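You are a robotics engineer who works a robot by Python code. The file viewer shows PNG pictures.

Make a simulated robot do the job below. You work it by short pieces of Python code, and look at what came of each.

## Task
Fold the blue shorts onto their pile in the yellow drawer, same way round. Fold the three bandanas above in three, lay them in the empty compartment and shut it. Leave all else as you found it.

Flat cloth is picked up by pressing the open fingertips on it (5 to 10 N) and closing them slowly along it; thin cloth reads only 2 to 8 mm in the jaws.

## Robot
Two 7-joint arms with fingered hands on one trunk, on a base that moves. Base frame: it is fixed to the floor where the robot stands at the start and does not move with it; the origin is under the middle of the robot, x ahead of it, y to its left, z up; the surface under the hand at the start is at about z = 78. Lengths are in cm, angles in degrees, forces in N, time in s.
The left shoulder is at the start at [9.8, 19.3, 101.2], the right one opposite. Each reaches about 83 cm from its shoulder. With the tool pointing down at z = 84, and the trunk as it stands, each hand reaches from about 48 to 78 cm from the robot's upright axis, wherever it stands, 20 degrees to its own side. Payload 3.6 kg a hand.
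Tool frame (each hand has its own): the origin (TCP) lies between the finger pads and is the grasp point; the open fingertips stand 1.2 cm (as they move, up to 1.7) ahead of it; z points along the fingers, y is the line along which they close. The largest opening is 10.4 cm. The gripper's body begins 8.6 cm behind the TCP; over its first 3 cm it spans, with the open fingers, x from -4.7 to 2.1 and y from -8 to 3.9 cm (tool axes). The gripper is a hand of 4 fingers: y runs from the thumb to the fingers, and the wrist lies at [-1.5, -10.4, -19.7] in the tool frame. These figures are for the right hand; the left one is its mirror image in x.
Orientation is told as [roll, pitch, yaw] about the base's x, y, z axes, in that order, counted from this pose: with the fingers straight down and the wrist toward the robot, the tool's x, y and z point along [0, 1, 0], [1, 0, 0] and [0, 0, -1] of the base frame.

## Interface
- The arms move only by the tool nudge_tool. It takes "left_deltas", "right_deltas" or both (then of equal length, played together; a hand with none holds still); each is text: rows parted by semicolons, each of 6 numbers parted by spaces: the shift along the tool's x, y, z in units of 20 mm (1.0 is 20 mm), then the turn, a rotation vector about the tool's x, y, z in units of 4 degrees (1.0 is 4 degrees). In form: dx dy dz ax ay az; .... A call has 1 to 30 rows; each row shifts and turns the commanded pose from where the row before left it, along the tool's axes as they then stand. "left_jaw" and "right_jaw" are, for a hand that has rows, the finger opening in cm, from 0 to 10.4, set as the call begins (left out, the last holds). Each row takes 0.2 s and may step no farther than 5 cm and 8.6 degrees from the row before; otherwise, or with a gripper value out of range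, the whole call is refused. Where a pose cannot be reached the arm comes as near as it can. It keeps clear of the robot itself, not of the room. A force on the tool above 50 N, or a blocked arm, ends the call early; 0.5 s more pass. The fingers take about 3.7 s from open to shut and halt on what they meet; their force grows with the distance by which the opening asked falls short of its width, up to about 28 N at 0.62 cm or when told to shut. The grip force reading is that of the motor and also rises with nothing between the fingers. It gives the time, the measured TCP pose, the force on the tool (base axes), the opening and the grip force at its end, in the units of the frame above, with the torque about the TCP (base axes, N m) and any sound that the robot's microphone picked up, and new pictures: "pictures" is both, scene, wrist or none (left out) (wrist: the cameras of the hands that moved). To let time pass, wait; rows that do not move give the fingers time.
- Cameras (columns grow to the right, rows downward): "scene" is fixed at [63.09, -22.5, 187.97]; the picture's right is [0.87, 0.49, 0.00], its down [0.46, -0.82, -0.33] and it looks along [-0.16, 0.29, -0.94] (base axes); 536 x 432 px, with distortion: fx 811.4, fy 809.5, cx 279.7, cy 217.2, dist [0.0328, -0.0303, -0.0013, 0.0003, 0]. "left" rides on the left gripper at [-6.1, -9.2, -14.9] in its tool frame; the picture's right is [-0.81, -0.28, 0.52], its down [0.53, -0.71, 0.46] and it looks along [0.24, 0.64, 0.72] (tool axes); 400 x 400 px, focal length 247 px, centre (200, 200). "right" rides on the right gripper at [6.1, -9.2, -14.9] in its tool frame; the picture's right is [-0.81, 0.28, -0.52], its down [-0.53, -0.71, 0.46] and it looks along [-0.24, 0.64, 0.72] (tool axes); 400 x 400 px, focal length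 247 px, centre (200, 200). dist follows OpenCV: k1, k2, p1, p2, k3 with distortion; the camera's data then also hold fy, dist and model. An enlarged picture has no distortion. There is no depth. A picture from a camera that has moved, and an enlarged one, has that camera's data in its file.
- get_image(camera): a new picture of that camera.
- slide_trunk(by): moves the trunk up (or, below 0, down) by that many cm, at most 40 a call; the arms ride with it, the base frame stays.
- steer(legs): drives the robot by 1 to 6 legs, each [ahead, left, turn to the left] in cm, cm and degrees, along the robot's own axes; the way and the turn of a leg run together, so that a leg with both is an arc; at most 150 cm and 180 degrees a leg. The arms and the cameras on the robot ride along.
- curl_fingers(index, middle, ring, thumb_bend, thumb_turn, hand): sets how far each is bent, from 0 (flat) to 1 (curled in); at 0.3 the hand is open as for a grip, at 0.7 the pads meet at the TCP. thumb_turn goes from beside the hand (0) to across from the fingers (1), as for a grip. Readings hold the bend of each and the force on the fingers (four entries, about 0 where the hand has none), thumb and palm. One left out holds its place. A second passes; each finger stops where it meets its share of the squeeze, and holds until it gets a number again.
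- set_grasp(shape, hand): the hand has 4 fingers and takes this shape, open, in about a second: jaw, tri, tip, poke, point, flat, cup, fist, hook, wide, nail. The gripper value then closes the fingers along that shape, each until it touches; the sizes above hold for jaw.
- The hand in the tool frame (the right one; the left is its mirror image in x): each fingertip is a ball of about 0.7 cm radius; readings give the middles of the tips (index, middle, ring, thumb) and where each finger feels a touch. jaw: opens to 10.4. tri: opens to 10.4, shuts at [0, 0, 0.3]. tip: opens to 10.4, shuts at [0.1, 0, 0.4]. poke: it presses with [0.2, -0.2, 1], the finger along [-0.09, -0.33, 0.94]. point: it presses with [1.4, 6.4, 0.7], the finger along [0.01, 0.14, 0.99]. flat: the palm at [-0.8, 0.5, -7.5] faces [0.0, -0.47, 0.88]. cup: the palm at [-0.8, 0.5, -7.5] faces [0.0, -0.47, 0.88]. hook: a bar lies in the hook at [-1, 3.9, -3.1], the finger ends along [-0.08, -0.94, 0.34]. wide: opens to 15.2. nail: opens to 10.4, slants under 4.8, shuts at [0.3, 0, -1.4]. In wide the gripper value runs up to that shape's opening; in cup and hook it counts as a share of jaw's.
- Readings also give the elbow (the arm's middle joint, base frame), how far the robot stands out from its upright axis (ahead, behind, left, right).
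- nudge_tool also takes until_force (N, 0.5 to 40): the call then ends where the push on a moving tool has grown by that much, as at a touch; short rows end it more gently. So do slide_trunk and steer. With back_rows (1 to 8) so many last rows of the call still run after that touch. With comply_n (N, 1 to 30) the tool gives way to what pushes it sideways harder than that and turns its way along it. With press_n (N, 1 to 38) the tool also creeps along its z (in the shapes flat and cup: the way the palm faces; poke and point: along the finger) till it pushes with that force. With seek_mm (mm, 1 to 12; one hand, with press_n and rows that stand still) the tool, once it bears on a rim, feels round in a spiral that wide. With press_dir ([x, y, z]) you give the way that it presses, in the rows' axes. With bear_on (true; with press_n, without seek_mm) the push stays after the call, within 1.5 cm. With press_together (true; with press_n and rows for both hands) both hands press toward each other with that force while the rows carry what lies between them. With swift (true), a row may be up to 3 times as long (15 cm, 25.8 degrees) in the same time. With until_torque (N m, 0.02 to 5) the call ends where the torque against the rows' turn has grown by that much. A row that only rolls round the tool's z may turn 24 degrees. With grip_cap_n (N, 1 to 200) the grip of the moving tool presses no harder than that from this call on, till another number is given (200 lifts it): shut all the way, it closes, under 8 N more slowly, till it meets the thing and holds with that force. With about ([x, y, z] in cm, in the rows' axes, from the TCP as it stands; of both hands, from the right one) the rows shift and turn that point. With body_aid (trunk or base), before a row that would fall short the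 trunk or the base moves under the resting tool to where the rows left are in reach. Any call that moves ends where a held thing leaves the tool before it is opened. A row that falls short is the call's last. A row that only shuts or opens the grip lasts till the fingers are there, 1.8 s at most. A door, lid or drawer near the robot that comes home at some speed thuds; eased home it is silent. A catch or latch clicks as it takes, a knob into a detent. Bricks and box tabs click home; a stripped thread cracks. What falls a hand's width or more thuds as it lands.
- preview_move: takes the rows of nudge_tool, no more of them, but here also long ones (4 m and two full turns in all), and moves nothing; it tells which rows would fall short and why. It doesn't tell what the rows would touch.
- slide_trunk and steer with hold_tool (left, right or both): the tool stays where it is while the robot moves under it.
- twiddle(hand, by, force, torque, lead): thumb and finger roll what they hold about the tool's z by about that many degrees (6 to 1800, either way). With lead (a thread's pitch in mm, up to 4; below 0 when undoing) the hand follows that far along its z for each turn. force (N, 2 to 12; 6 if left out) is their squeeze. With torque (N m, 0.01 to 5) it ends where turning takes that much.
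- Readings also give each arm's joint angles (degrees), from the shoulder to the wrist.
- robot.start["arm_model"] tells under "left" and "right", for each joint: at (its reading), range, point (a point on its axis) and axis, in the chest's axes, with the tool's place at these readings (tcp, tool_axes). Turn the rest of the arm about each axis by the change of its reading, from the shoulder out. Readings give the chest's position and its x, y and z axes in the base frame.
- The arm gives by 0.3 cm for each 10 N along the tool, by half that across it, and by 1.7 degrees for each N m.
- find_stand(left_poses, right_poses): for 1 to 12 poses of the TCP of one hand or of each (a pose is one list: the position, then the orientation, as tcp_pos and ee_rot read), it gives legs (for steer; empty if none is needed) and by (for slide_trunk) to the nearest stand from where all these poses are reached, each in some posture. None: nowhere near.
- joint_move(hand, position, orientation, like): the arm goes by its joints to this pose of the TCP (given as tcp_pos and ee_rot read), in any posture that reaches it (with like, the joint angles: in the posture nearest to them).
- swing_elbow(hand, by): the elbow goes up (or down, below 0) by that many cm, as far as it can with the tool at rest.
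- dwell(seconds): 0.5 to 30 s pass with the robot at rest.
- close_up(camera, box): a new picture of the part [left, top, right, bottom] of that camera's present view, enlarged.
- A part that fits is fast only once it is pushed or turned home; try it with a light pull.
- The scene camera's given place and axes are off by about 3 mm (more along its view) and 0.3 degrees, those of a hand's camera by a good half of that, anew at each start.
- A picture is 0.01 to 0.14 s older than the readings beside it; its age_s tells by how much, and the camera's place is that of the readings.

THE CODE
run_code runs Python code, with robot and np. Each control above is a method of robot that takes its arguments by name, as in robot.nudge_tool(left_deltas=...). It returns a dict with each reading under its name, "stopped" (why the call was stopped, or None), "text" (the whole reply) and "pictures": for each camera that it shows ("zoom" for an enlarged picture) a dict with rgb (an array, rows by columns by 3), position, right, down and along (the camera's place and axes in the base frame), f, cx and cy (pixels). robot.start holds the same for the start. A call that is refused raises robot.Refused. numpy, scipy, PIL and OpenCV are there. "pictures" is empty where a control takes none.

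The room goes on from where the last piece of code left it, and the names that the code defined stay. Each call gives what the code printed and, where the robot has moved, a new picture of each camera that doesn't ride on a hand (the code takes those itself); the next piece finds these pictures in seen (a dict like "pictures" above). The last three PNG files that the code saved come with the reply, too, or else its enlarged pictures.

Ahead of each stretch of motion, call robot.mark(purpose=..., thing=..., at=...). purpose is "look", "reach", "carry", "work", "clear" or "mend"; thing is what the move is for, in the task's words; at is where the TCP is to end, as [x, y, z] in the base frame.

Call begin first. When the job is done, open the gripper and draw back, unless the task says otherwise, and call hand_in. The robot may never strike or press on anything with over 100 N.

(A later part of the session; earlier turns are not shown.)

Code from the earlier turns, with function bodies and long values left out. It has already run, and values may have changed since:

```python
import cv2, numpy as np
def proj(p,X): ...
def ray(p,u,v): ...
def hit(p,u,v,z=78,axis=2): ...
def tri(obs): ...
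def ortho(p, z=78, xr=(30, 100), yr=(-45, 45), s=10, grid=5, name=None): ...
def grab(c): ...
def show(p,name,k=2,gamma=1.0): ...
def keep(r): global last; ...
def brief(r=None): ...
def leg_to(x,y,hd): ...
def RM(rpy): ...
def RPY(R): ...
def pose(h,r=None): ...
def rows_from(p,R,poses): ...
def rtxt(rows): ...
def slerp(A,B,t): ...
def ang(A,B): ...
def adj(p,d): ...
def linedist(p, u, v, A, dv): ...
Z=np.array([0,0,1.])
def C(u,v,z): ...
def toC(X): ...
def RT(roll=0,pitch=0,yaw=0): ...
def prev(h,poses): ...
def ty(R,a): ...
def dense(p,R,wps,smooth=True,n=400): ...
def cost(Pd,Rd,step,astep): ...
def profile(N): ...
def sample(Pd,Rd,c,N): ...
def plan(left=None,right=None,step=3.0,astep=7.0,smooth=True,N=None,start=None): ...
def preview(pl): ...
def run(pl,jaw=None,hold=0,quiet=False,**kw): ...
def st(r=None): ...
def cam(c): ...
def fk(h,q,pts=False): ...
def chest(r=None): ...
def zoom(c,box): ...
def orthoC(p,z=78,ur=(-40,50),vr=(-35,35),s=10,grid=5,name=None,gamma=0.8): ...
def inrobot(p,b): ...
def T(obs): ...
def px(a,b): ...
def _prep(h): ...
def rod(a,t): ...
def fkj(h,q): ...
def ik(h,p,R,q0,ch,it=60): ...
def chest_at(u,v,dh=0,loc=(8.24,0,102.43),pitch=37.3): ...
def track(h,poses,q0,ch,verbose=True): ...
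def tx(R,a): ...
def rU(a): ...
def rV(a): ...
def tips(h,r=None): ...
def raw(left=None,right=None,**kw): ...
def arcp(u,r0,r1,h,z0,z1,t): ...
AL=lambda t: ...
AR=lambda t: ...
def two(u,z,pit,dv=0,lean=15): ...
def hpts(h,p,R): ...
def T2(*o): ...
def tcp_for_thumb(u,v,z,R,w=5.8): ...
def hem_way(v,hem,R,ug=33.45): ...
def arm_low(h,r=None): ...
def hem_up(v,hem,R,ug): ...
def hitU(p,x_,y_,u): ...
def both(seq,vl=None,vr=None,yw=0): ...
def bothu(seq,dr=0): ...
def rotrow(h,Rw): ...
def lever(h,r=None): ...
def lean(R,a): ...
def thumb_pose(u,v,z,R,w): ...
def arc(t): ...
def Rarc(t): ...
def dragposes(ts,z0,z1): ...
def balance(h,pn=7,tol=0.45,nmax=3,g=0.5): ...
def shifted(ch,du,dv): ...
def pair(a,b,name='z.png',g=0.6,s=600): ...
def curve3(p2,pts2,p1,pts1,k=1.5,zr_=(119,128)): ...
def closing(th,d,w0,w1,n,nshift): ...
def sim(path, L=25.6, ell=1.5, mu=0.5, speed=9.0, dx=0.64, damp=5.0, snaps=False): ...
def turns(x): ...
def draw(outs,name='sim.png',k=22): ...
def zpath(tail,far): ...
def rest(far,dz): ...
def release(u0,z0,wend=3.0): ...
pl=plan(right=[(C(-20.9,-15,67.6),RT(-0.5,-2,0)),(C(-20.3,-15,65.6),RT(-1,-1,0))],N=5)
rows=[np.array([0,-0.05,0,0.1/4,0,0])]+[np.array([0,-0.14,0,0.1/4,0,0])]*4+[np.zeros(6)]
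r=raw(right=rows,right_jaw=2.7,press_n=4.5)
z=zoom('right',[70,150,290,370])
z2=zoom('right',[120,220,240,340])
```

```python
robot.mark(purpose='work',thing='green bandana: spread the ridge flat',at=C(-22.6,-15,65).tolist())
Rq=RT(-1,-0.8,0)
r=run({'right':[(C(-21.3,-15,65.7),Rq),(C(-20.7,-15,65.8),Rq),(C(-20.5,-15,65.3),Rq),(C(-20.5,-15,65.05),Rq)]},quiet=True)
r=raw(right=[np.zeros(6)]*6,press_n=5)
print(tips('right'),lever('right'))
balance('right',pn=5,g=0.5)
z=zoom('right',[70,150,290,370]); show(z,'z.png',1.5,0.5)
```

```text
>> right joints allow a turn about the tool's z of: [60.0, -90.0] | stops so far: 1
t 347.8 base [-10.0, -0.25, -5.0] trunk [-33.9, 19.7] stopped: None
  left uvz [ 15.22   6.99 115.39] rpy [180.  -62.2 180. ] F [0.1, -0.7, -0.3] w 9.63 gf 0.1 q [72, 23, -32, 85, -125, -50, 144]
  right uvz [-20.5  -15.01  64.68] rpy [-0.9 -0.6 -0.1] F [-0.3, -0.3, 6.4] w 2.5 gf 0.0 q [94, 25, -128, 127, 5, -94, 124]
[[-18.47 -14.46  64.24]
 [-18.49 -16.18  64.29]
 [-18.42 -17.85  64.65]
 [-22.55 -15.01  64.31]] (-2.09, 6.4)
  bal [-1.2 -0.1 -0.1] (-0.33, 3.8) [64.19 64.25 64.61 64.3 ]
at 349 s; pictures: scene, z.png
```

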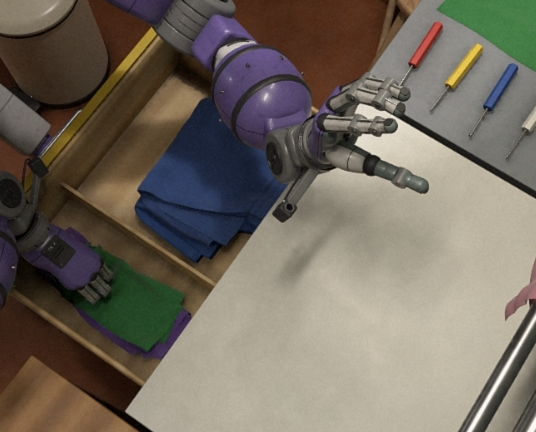

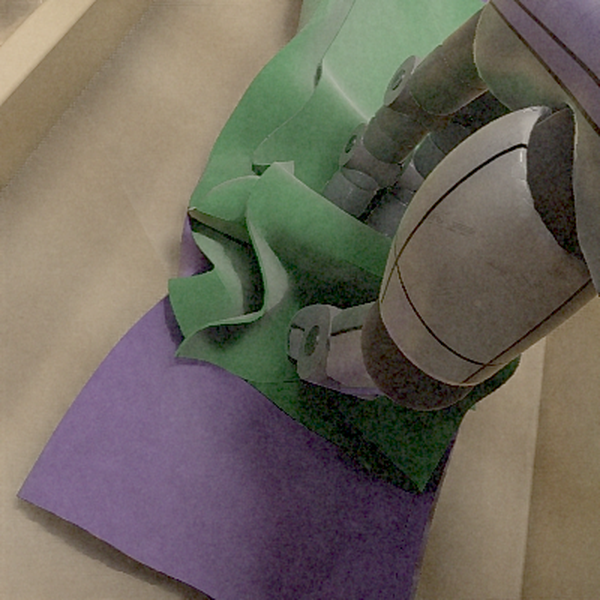

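```python
rows=[np.array([0,-0.125,0,0.08/4,0,0])]*4+[np.zeros(6)]
r=raw(right=rows,right_jaw=4.7,press_n=4.5)
print(tips('right'),lever('right'))
z=zoom('right',[70,150,290,370]); show(z,'z.png',1.5,0.5)
```

```text
t 350.7 base [-10.0, -0.25, -5.0] trunk [-33.9, 19.7] stopped: None
  left uvz [ 15.24   6.99 115.38] rpy [180.  -62.2 180. ] F [-0.1, -0.7, -0.1] w 9.63 gf 0.1 q [72, 23, -32, 85, -125, -50, 144]
  right uvz [-21.47 -15.06  64.61] rpy [-1.2 -0.4 -0.1] F [1.2, 0.1, 3.5] w 3.67 gf 3.1 q [92, 24, -129, 128, 4, -96, 124]
[[-18.76 -14.48  64.23]
 [-18.86 -16.12  64.34]
 [-19.   -17.85  64.71]
 [-23.43 -14.97  64.36]] (1.92, 3.5)
at 351 s; pictures: scene, z.png
```

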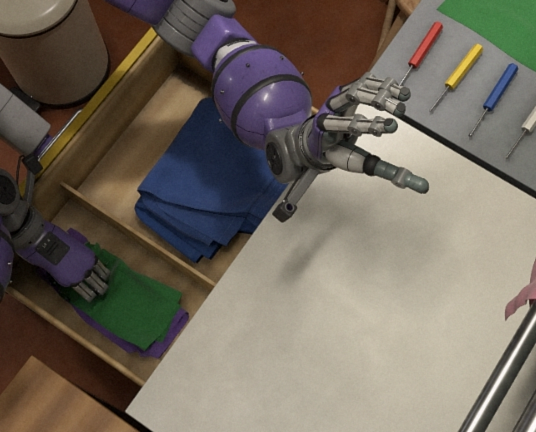

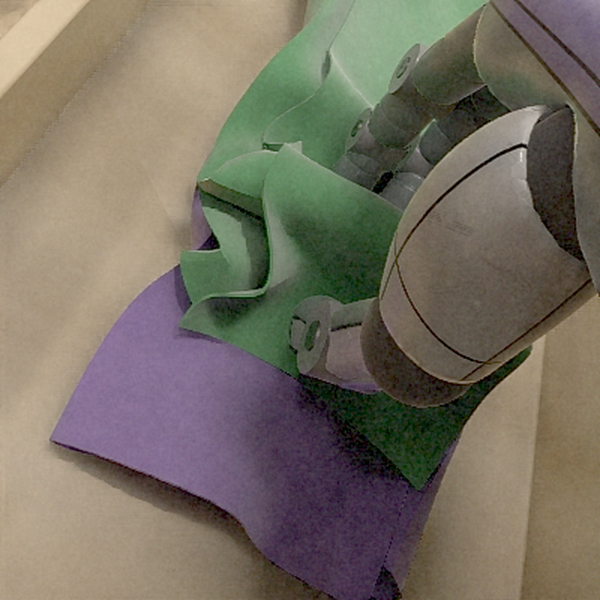

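```python
r=keep(robot.dwell(seconds=0.5));st()
print(tips('right'),lever('right'),r['right_torque'],r['right_bend'],r['right_finger forces'])
z=zoom('right',[70,150,290,370]); show(z,'z.png',1.5,0.5)
```

```text
t 351.3 base [-10.0, -0.25, -5.0] trunk [-33.9, 19.7] stopped: None
  left uvz [ 15.24   6.99 115.38] rpy [180.  -62.2 180. ] F [-0.1, -0.7, -0.3] w 9.63 gf 0.3 q [72, 23, -32, 85, -125, -50, 144]
  right uvz [-21.46 -15.05  64.63] rpy [-1.2 -0.3 -0.1] F [1.4, 0.3, 4.4] w 3.24 gf 0.8 q [92, 24, -129, 128, 4, -96, 124]
[[-18.88 -14.44  64.19]
 [-18.98 -16.18  64.26]
 [-19.47 -17.86  64.73]
 [-23.52 -15.06  64.32]] (0.23, 4.4) [0.0, -0.01, -0.02] [0.55, 0.57, 0.6, 0.6, 1.0] [0.1, 0.1, 0.0, 0.0, 0.0, 0.1]
at 351 s; pictures: scene, z.png
```

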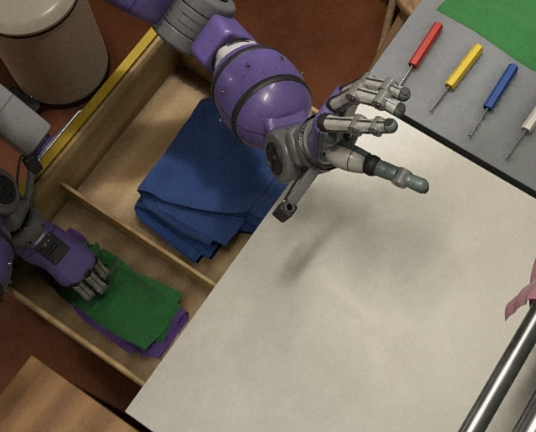

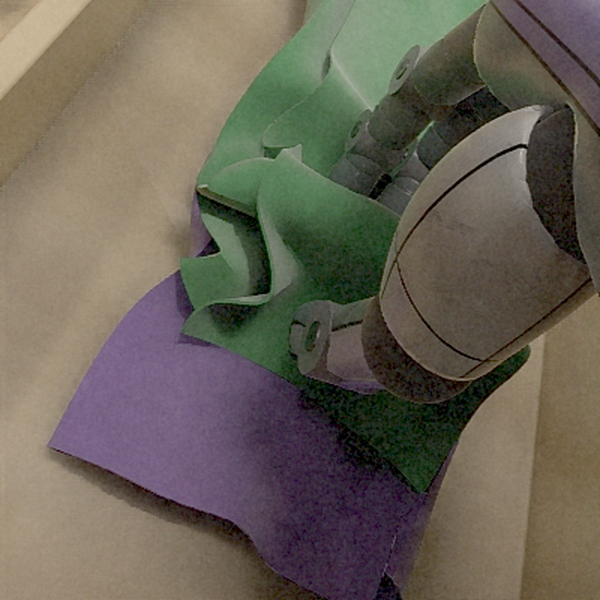

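```python
r=raw(right=[np.array([0,0,-0.02,0.35/4,0,0]),np.zeros(6)],press_n=3)
print(tips('right')[[0,3]],lever('right'))
r=raw(right=[np.array([0,-0.08,0,0,0,0])]*3+[np.zeros(6)],right_jaw=4.6,press_n=3)
print(tips('right')[[0,3]],lever('right'))
z=zoom('right',[70,150,290,370]); show(z,'z.png',1.5,0.5)
```

```text
t 352.0 base [-10.0, -0.25, -5.0] trunk [-33.9, 19.7] stopped: None
  left uvz [ 15.24   6.98 115.38] rpy [180.  -62.2 180. ] F [0.0, -0.7, -0.3] w 9.63 gf 0.0 q [72, 23, -32, 85, -125, -50, 144]
  right uvz [-21.42 -15.03  64.65] rpy [-1.   0.3 -0.2] F [1.0, -0.1, 3.4] w 3.08 gf 0.8 q [93, 25, -128, 128, 5, -95, 124]
[[-18.84 -14.42  64.19]
 [-23.51 -15.03  64.32]] (1.2, 3.4)
t 353.4 base [-10.0, -0.25, -5.0] trunk [-33.9, 19.7] stopped: None
  left uvz [ 15.24   6.98 115.39] rpy [180.  -62.2 180. ] F [0.0, -0.7, -0.1] w 9.63 gf 0.0 q [72, 23, -32, 85, -125, -50, 144]
  right uvz [-21.98 -15.03  64.63] rpy [-1.   0.3 -0.2] F [-0.1, 0.0, 2.7] w 4.84 gf 9.9 q [92, 25, -128, 128, 4, -96, 124]
[[-18.9  -14.47  64.23]
 [-25.17 -15.01  64.36]] (2.58, 2.7)
at 354 s; pictures: scene, z.png
```

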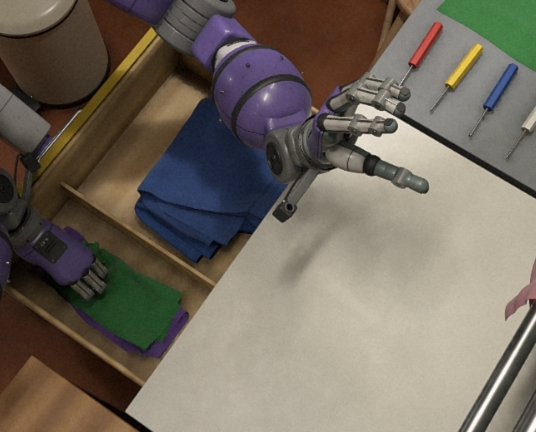

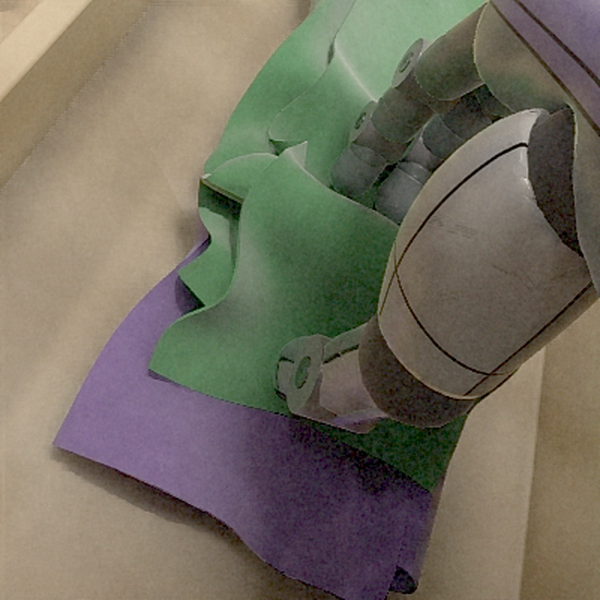

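```python
p,R=pose('right')
robot.mark(purpose='clear',thing='green bandana',at=C(-22.3,-15.5,70.5).tolist())
r=run(plan(right=[(p+1.5*Z,R),(C(-22.3,-15.5,70.5),RT(0,-2,0))],N=6))
z=zoom('right',[60,150,290,380]); show(z,'z.png',1.8,0.5)
a=orthoC(z,64.0,(-31,-8),(-22,-6),36,grid=1,name='o.png',gamma=0.45)
z=zoom('scene',[0,190,230,400]); show(z,'z2.png',1.5,0.6)
```

```text
t 354.8 base [-10.0, -0.25, -5.0] trunk [-33.9, 19.7] stopped: stopped in row 3 (right hand): the held thing left the tool; the commanded pose is now the measured one
  left uvz [ 15.24   6.98 115.38] rpy [180.  -62.2 180. ] F [-0.2, -0.8, -0.2] w 9.63 gf 0.0 q [72, 23, -32, 85, -125, -50, 144]
  right uvz [-22.04 -15.06  66.95] rpy [-0.8  0.  -0.1] F [-0.1, 0.3, -0.3] w 4.33 gf 0.1 q [93, 26, -127, 133, 5, -99, 123]
  >> right joints allow a turn about the tool's z of: [50.0, -90.0] | stops so far: 1 | stopped in row 3 (right hand): the held thing left the tool; the commanded pose is now the measured one
at 355 s; pictures: scene, z.png, o.png, z2.png
```

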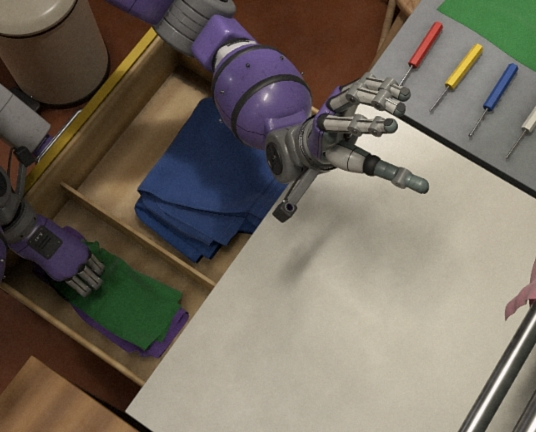

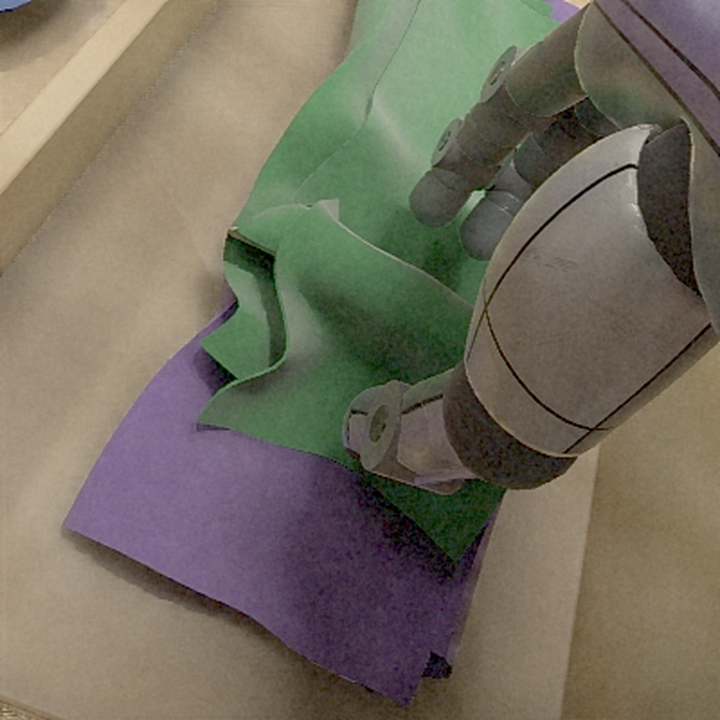

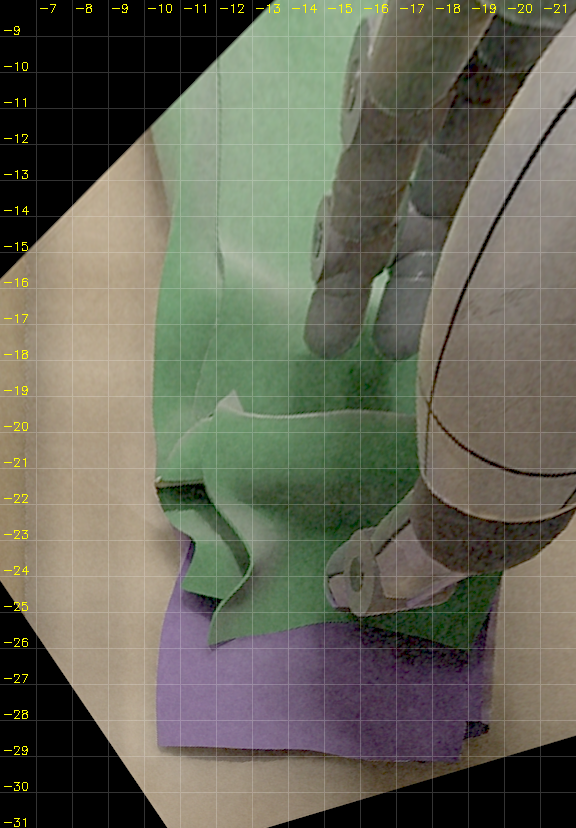

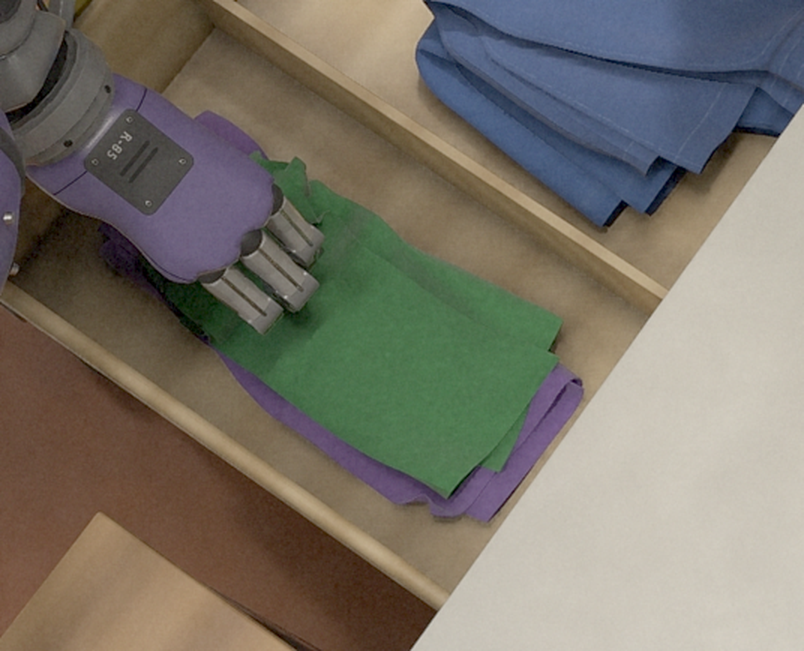

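```python
Wv=zoom('right',[90,190,230,330]); show(Wv,'z.png',2,0.45)
for yaw in (60,70,80):
    R=RT(0,0,yaw)
    t=prev('right',[(C(-23,-13.5,69),RT(0,0,yaw/2)),(C(-23.9,-11.6,68),R),(C(-23.9,-11.6,65.4),R),(C(-28,-11.6,66),R)])
    print(yaw,t.split('\n')[0][:200],hpts('right',C(-28,-11.6,66),R).tolist())
```

```text
60 every row is in reach [[-27.9, -20.9, 74.6], [-33.8, -17.5, 74.6], [-27.9, -20.9, 77.6], [-33.8, -17.5, 77.6], [-22.0, -10.6, 74.6], [-27.9, -7.2, 74.6], [-37.9, -16.5, 80.9], [-31.9, -21.4, 85.7], [-31.0, -16.8, 70.0]]
70 every row is in reach [[-26.3, -20.7, 74.6], [-32.7, -18.4, 74.6], [-26.3, -20.7, 77.6], [-32.7, -18.4, 77.6], [-22.2, -9.5, 74.6], [-28.6, -7.2, 74.6], [-36.9, -18.2, 80.9], [-30.1, -21.9, 85.7], [-30.1, -17.2, 70.0]]
80 every row is in reach [[-24.8, -20.3, 74.6], [-31.5, -19.1, 74.6], [-24.8, -20.3, 77.6], [-31.5, -19.1, 77.6], [-22.7, -8.6, 74.6], [-29.4, -7.4, 74.6], [-35.6, -19.6, 80.9], [-28.3, -22.1, 85.7], [-29.0, -17.5, 70.0]]
at 355 s; pictures: scene, z.png
```

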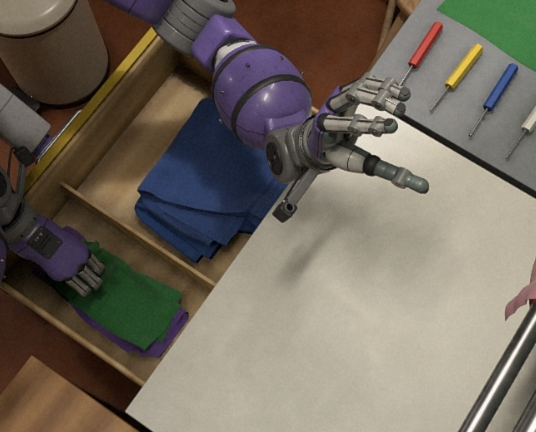

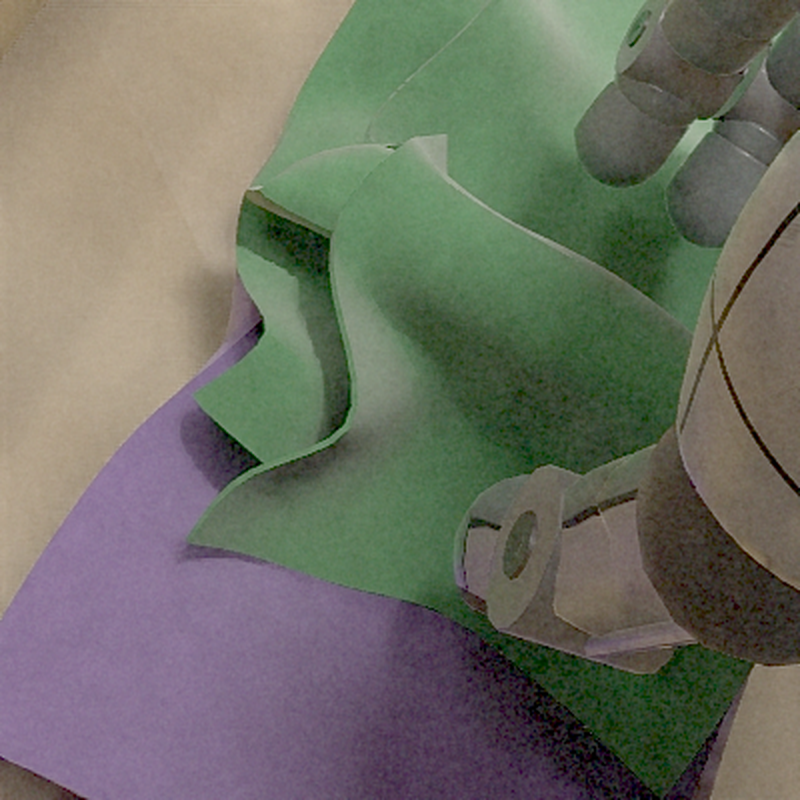

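```python
Rw=RT(0,0,84)
robot.mark(purpose='mend',thing='green bandana: tug its end flat',at=C(-24,-11.9,65.4).tolist())
pl=plan(right=[(C(-22.8,-14,68.6),RT(0,0,30)),(C(-23.9,-12.2,68.0),Rw)],step=2.5,astep=7.8)
t=preview(pl);print(t)
if 'every row' in t:
    r=run(pl,jaw={'right':3.8})
    Wv2=zoom('right',[100,180,270,350]); show(Wv2,'z.png',2,0.45);print(tips('right'))
```

```text
every row is in reach
t 357.7 base [-10.0, -0.25, -5.0] trunk [-33.9, 19.7] stopped: None
  left uvz [ 15.25   6.98 115.37] rpy [-180.   -62.2 -180. ] F [0.1, -0.5, -0.2] w 9.63 gf 0.1 q [72, 23, -32, 85, -125, -50, 144]
  right uvz [-23.89 -12.2   67.96] rpy [-0.2  0.  84.1] F [0.1, 0.1, -0.1] w 3.9 gf 0.0 q [111, 38, -133, 129, 18, -29, 44]
  >> right joints allow a turn about the tool's z of: [100.0, -20.0] | stops so far: 1
[[-24.25  -9.56  67.55]
 [-22.53  -9.76  67.54]
 [-20.8   -9.8   68.01]
 [-24.12 -14.89  67.65]]
at 358 s; pictures: scene, z.png
```

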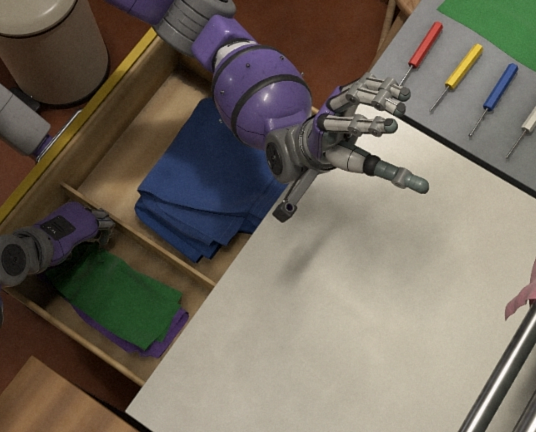

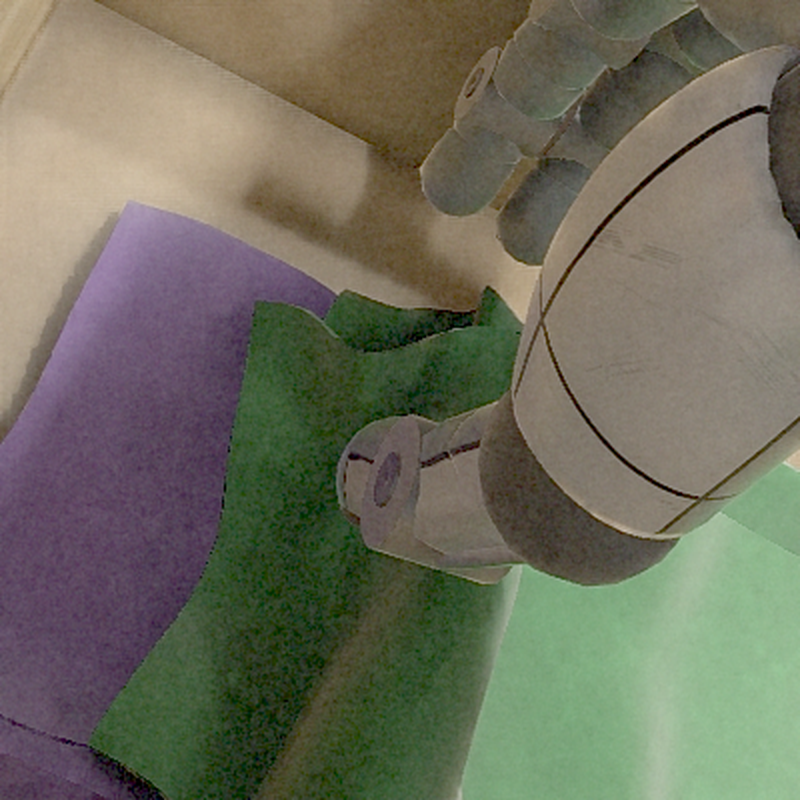

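```python
for nm,a,b in (('top corner',(187,543),(256,301)),('tube corner',(194,396),(346,290)),('tube kink',(249,189),(487,287)),('top S',(350,420),(368,352)),('right corner',(662,797),(92,744))):
    print(nm,T([(Wv,a[0]/2,a[1]/2),(Wv2,b[0]/2,b[1]/2)]))
print([toC(hit(Wv2,x/2,y/2,z_)).round(1) for x,y,z_ in ((127,202,63.8),(335,292,63.9),(335,292,64.3))])
```

```text
top corner (array([-26.2, -11.7,  64.7]), [0.06, 0.06])
tube corner (array([-24.8, -10.9,  65. ]), [0.07, 0.07])
tube kink (array([-22.5, -10.1,  65.9]), [0.05, 0.05])
top S (array([-24.6, -12.5,  66.2]), [0.02, 0.02])
right corner (array([-26.3, -18.7,  64.7]), [0.06, 0.06])
[array([-28.9, -10.6,  63.8]), array([-24.7, -10.5,  63.9]), array([-24.8, -10.7,  64.3])]
at 358 s; pictures: none, as the robot has not moved
```

```python
Rw=RT(0,-3,86)
r=run(plan(right=[(C(-23.9,-11.75,65.62),Rw)],N=4),until_force=3)
print(tips('right'))
if not r['stopped']:
    r=raw(right=[np.array([0,0.06,-0.01,0.3/4,0,0])]*4+[np.zeros(6)]*4,right_jaw=0)
    print(tips('right'))
z=zoom('right',[100,180,270,350]); show(z,'z.png',2,0.45)
```

```text
t 359.0 base [-10.0, -0.24, -5.0] trunk [-33.9, 19.7] stopped: stopped in row 3 (right hand): the force on the tool changed by as much as was asked; the commanded pose now lies on the row's line, as far along as the tool got
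  left uvz [ 15.24   6.98 115.38] rpy [ 179.9  -62.2 -179.9] F [-0.1, -0.5, -0.2] w 9.63 gf 0.1 q [72, 23, -32, 85, -125, -50, 144]
  right uvz [-23.96 -12.06  67.16] rpy [ 0.1 -1.4 84.8] F [0.2, -1.3, 0.8] w 3.86 gf 0.1 q [109, 38, -133, 127, 16, -27, 43]
  >> right joints allow a turn about the tool's z of: [140.0, -20.0] | stops so far: 1 | stopped in row 3 (right hand): the force on the tool changed by as much as was asked; the commanded pose now lies on the row's line, as far along as the tool got
[[-24.35  -9.42  66.81]
 [-22.63  -9.59  66.8 ]
 [-20.9   -9.63  67.26]
 [-24.16 -14.75  66.78]]
at 359 s; pictures: scene, z.png
```

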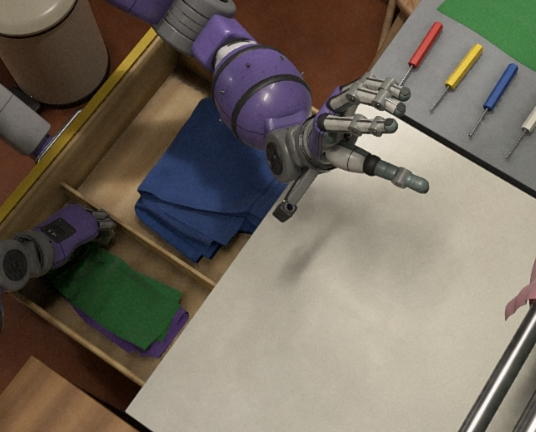

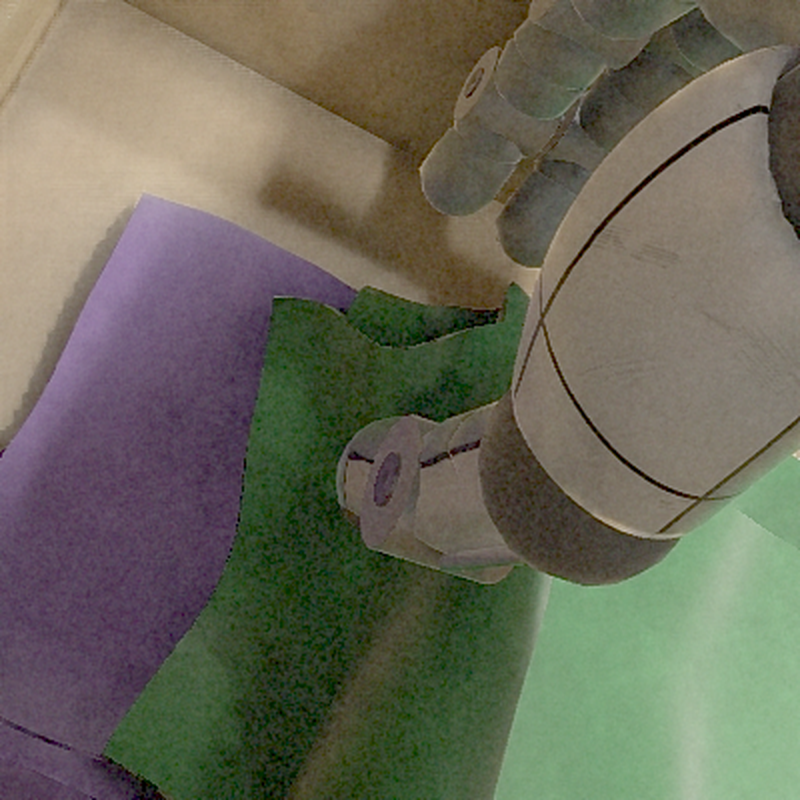

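```python
Rw=RT(0,-14,87)
pl=plan(right=[(C(-23.95,-12.1,67.0),RT(0,-8,86)),(C(-24.05,-11.75,65.85),Rw)],N=4)
print(preview(pl))
r=run(pl,jaw={'right':3.2},until_force=3)
print(tips('right'))
z=zoom('right',[100,180,270,350]); show(z,'z.png',2,0.45)
```

```text
every row is in reach
t 360.3 base [-10.0, -0.25, -5.0] trunk [-33.9, 19.7] stopped: None
  left uvz [ 15.25   6.98 115.38] rpy [ 179.9  -62.2 -179.9] F [0.0, -0.4, -0.3] w 9.63 gf 0.1 q [72, 23, -32, 85, -125, -50, 144]
  right uvz [-23.97 -11.76  65.82] rpy [ -0.2 -13.9  87.3] F [-0.1, 0.0, 0.0] w 3.12 gf 0.0 q [97, 47, -126, 120, 5, -10, 40]
  >> right joints allow a turn about the tool's z of: [160.0, -250.0] | stops so far: 1
[[-24.49  -9.38  65.97]
 [-22.71  -9.49  65.93]
 [-21.01  -9.51  66.42]
 [-24.   -14.    64.92]]
at 360 s; pictures: scene, z.png
```

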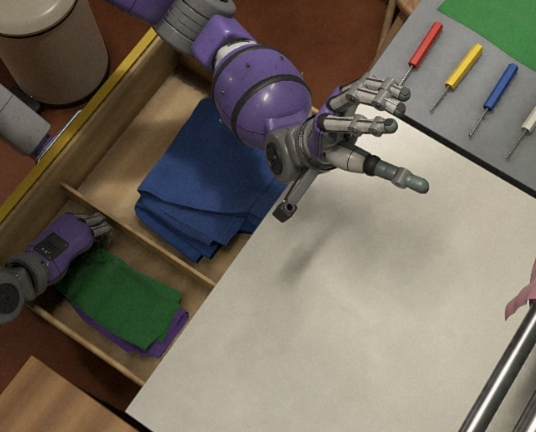

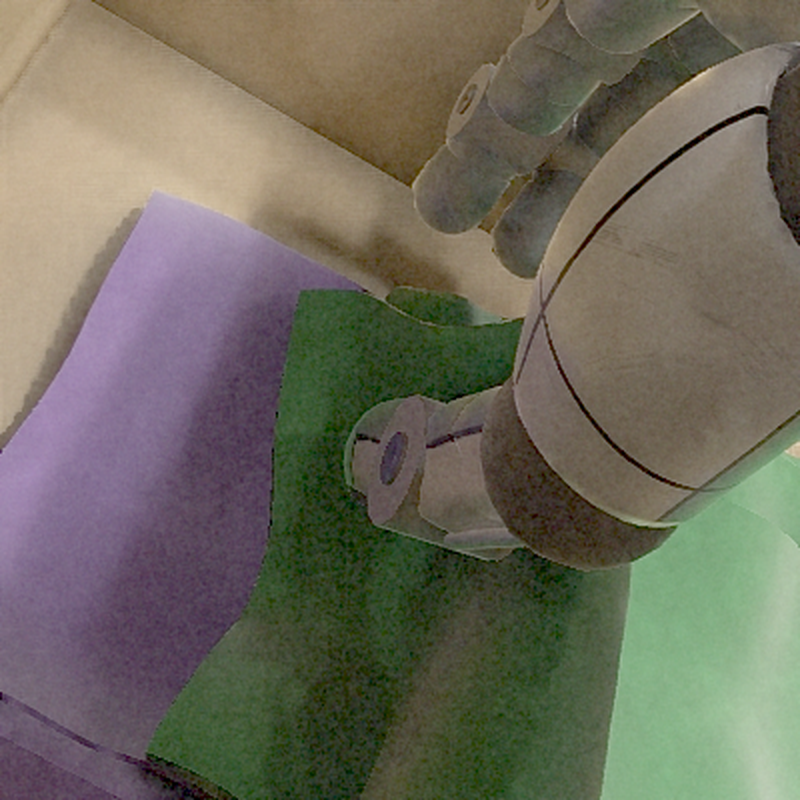

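```python
ps_=[(C(-24.0,-11.8,65.68),RT(0,-11.5,87)),(C(-24.0,-11.8,65.52),RT(0,-9,87)),(C(-24.0,-11.75,65.42),RT(0,-7,87)),(C(-24.0,-11.7,65.36),RT(0,-5.5,87))]
r=run({'right':ps_},jaw={'right':0},hold=4)
print(tips('right'))
z=zoom('right',[100,180,270,350]); show(z,'z.png',2,0.45)
```

```text
t 362.5 base [-10.0, -0.25, -5.0] trunk [-33.9, 19.7] stopped: None
  left uvz [ 15.24   6.98 115.38] rpy [180.  -62.2 180. ] F [0.1, -0.5, -0.2] w 9.63 gf 0.0 q [72, 23, -32, 85, -125, -50, 144]
  right uvz [-24.03 -11.7   65.4 ] rpy [ 0.3 -5.7 86.9] F [-0.1, 0.5, 0.2] w 0.0 gf 9.5 q [104, 40, -131, 122, 12, -19, 41]
  >> right joints allow a turn about the tool's z of: [150.0, -20.0] | stops so far: 1
[[-24.62 -11.51  65.11]
 [-22.85 -11.36  64.91]
 [-21.26 -11.86  65.34]
 [-23.94 -12.25  64.99]]
at 363 s; pictures: scene, z.png
```

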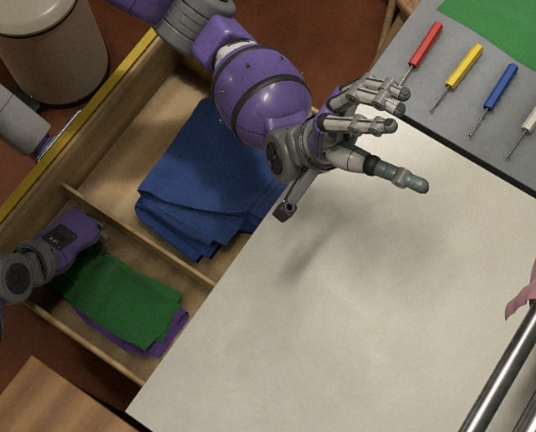

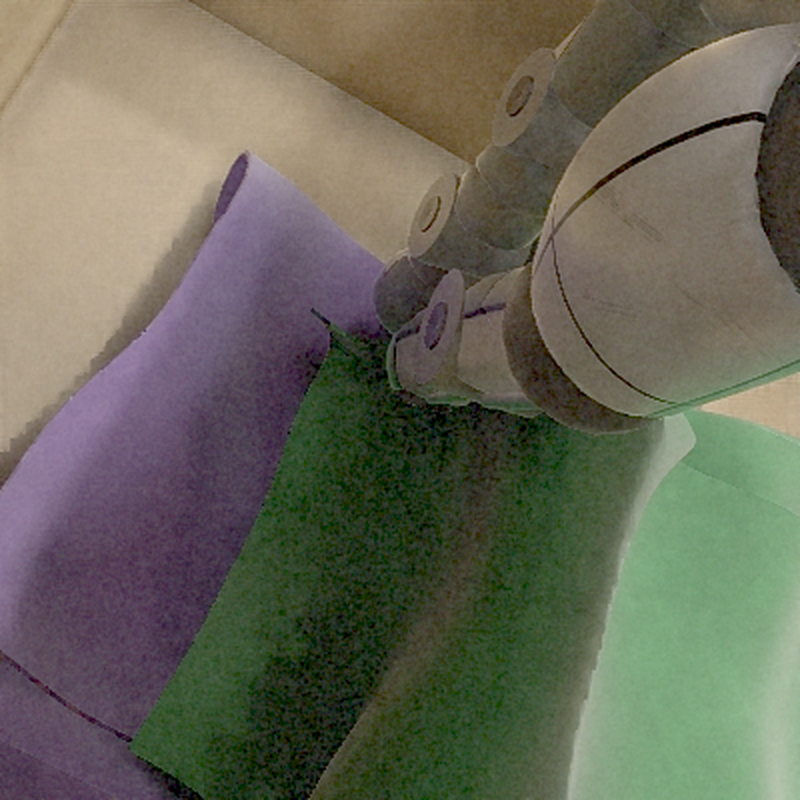

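```python
Rw=RT(0,-5.5,87)
r=run({'right':[(C(-24.1,-11.7,65.9),Rw),(C(-24.6,-11.7,66.3),Rw),(C(-25.4,-11.7,66.5),Rw),(C(-26.2,-11.7,66.5),Rw)]})
z=zoom('right',[80,170,290,380]); show(z,'z.png',2,0.45)
z=zoom('scene',[0,190,230,400]); show(z,'z2.png',1.5,0.5)
```

```text
t 363.9 base [-10.0, -0.25, -5.0] trunk [-33.9, 19.7] stopped: None
  left uvz [ 15.25   6.98 115.38] rpy [180.  -62.2 180. ] F [0.0, -0.6, -0.2] w 9.63 gf 0.1 q [72, 23, -32, 85, -125, -50, 144]
  right uvz [-26.13 -11.69  66.51] rpy [-0.1 -5.5 86.9] F [0.2, 0.0, 0.2] w 0.0 gf 9.9 q [102, 42, -130, 128, 10, -24, 41]
  >> right joints allow a turn about the tool's z of: [140.0, -20.0] | stops so far: 1
at 364 s; pictures: scene, z.png, z2.png
```

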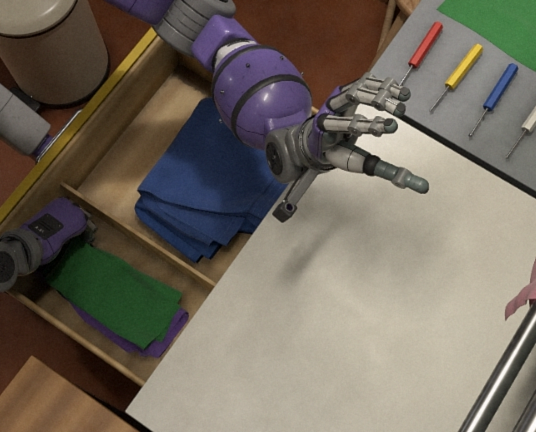

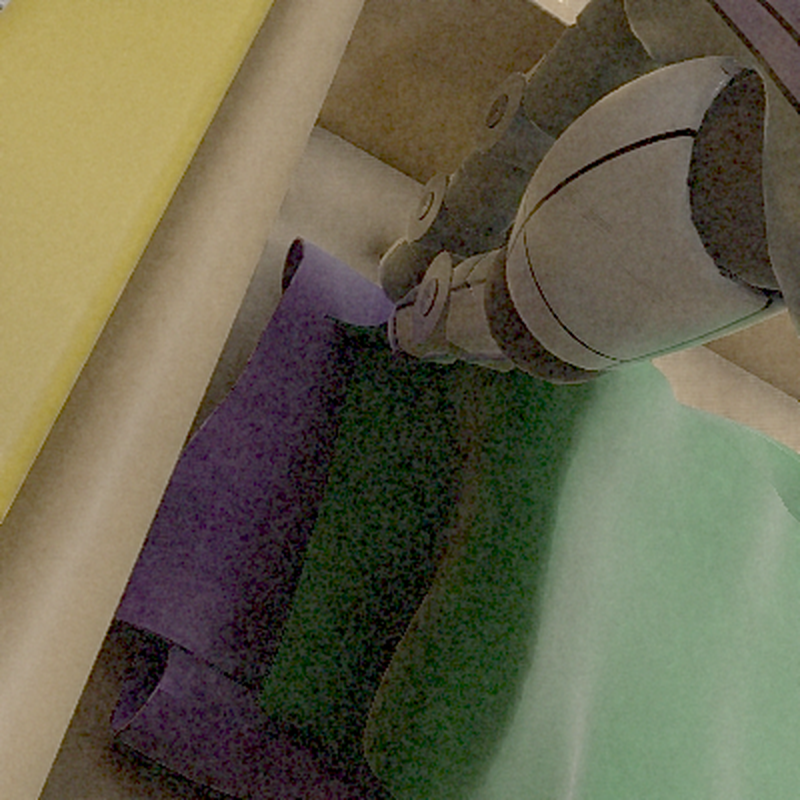

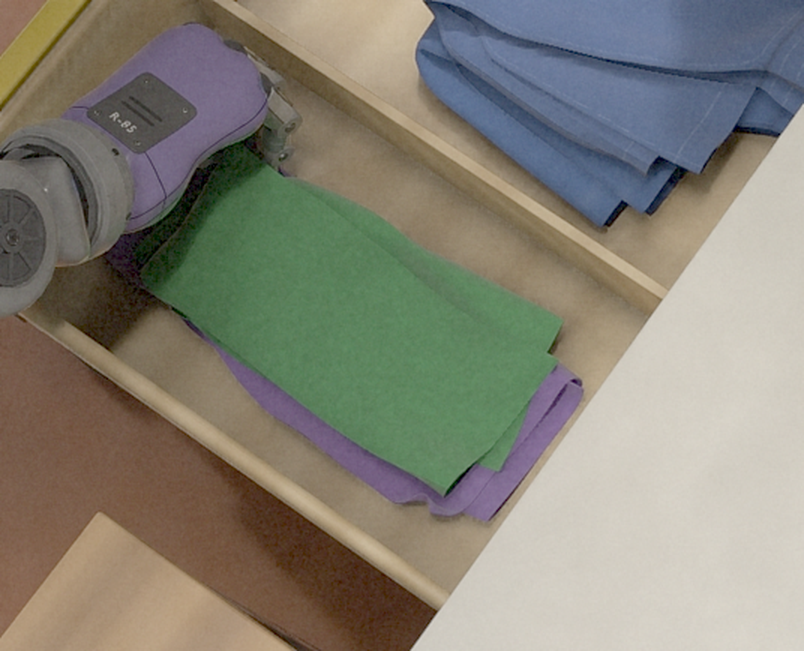

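```python
pl={'right':[(C(-26.6,-11.7,66.8),RT(0,-5.5,85)),(C(-27.2,-11.7,67.2),RT(0,-5.5,81)),(C(-27.7,-11.7,67.4),RT(0,-5.5,77)),(C(-27.9,-11.7,67.4),RT(0,-5.5,75))]}
print(preview(pl),hpts('right',*pl['right'][-1]).tolist())
r=run(pl,until_force=4)
z=zoom('right',[80,170,290,380]); show(z,'z.png',2,0.45)
z=zoom('scene',[0,190,230,400]); show(z,'z2.png',1.5,0.5)
```

```text
every row is in reach [[-25.6, -21.4, 75.2], [-32.2, -19.6, 75.2], [-25.7, -21.7, 78.2], [-32.3, -19.9, 78.2], [-22.6, -10.0, 76.3], [-29.1, -8.2, 76.3], [-36.5, -20.3, 81.3], [-29.6, -23.9, 86.0], [-29.5, -17.8, 70.8]]
t 365.4 base [-10.0, -0.25, -5.0] trunk [-33.9, 19.7] stopped: None
  left uvz [ 15.25   6.99 115.38] rpy [180.  -62.2 180. ] F [-0.1, -0.5, -0.3] w 9.63 gf 0.1 q [72, 23, -32, 85, -125, -50, 144]
  right uvz [-27.93 -11.69  67.35] rpy [ 0.1 -5.4 74.8] F [0.1, 0.1, 0.1] w 0.0 gf 9.6 q [91, 47, -123, 134, 0, -38, 49]
  >> right joints allow a turn about the tool's z of: [130.0, -40.0] | stops so far: 1
at 365 s; pictures: scene, z.png, z2.png
```

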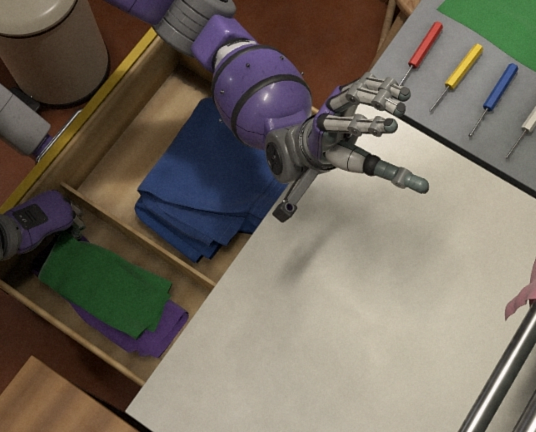

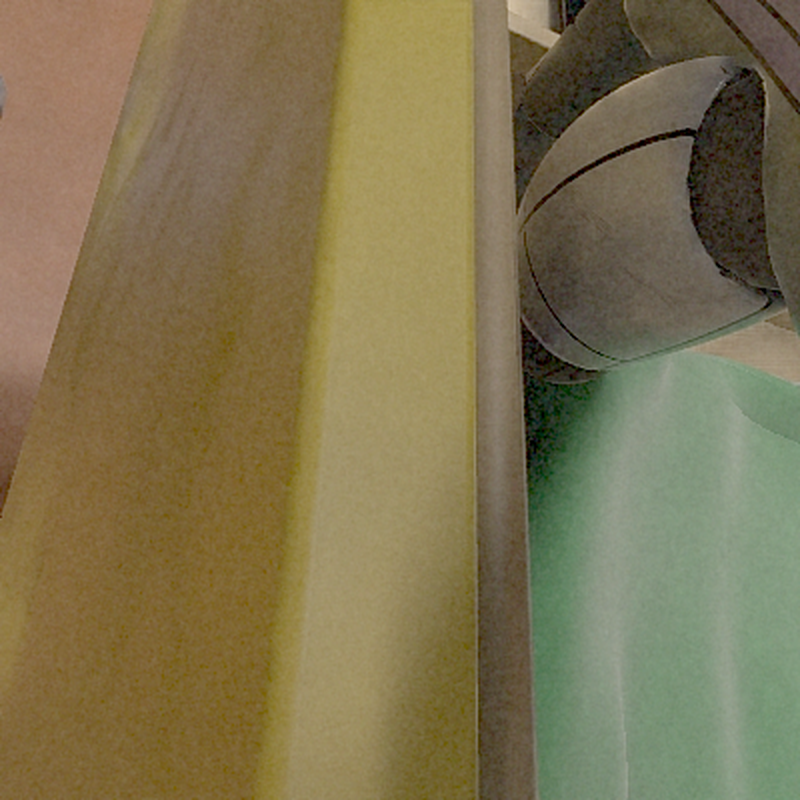

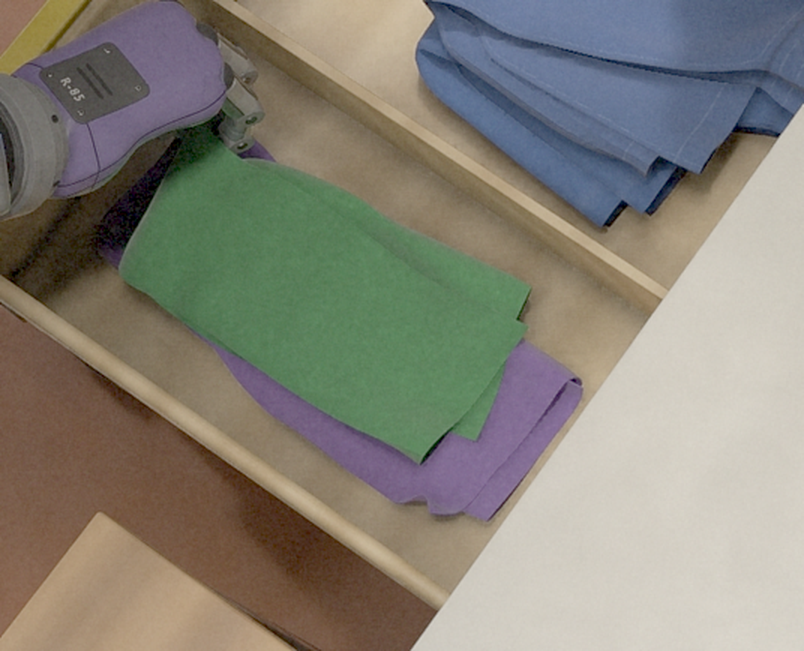

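```python
z=zoom('scene',[10,205,120,315]); show(z,'z2.png',2,0.4)
a=orthoC(zoom('scene',[0,190,230,400]),64.6,(-33,0),(-24,-5),26,grid=2,name='o.png',gamma=0.5)
```

```text
at 365 s; pictures: z2.png, o.png
```

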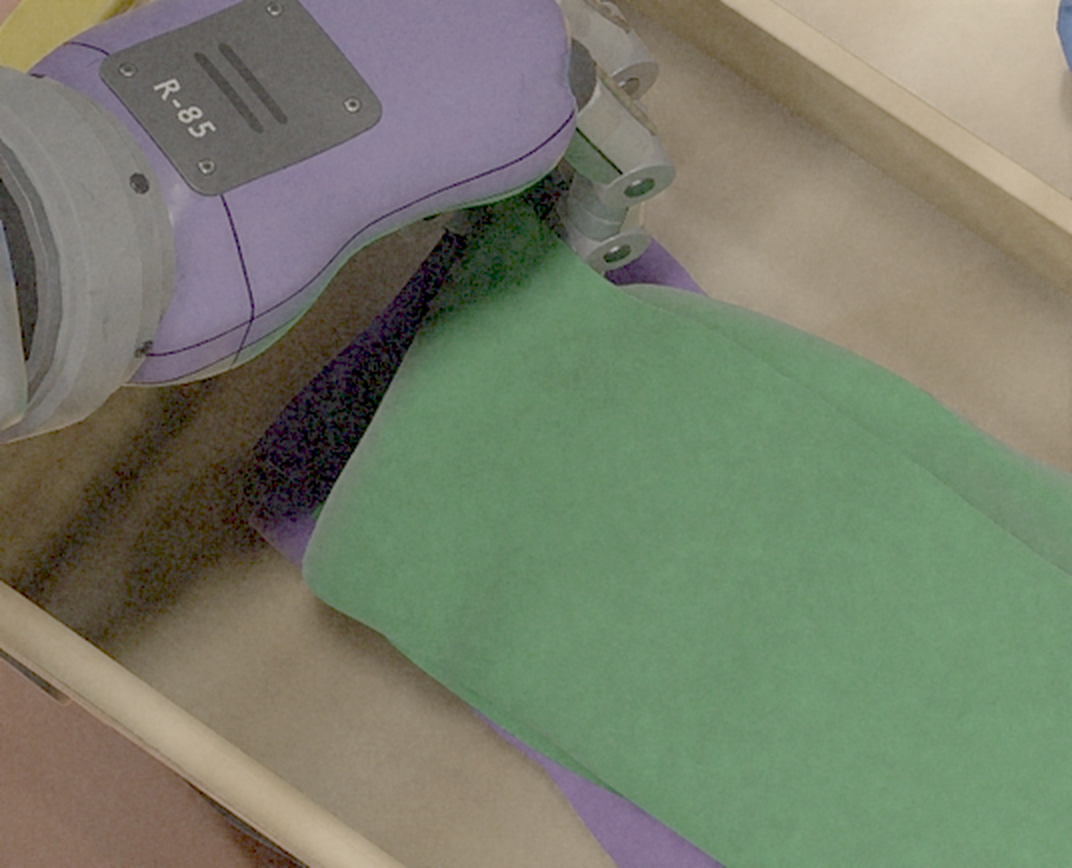

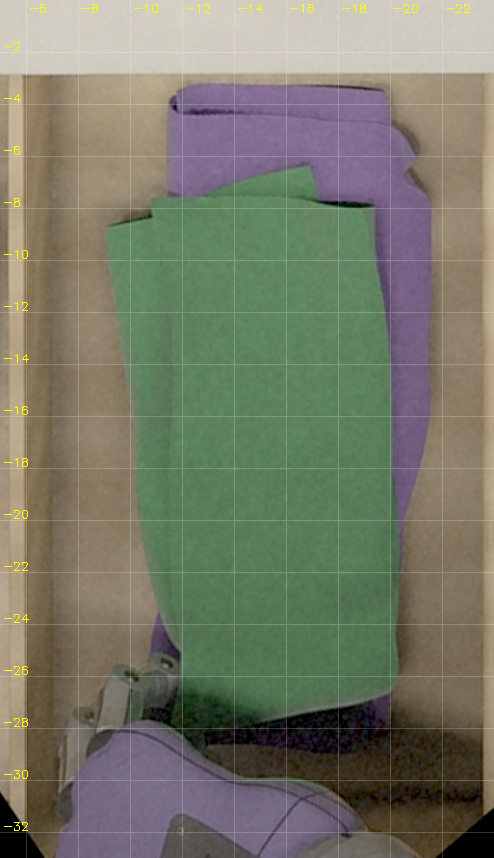

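```python
robot.mark(purpose='mend',thing='green bandana: undo the roll',at=C(-23.6,-11.9,66.3).tolist())
pl=plan(right=[(C(-26,-11.7,67.3),RT(0,-6,82)),(C(-23.6,-11.8,66.4),RT(0,-8,87))],N=7)
r=run(pl)
z=zoom('right',[80,170,290,380]); show(z,'z.png',2,0.45)
a=orthoC(zoom('scene',[0,190,230,400]),64.6,(-33,0),(-24,-5),26,grid=2,name='o.png',gamma=0.5)
```

```text
t 367.2 base [-10.0, -0.25, -5.0] trunk [-33.9, 19.7] stopped: None
  left uvz [ 15.26   6.99 115.37] rpy [-180.   -62.2 -180. ] F [-0.1, -0.6, -0.3] w 9.63 gf 0.0 q [72, 23, -32, 85, -125, -50, 144]
  right uvz [-23.59 -11.77  66.36] rpy [-0.2 -8.1 87.2] F [-0.2, 0.4, -0.4] w 0.0 gf 10.4 q [104, 42, -130, 123, 11, -17, 41]
  >> right joints allow a turn about the tool's z of: [150.0, -30.0] | stops so far: 1
at 367 s; pictures: scene, z.png, o.png
```

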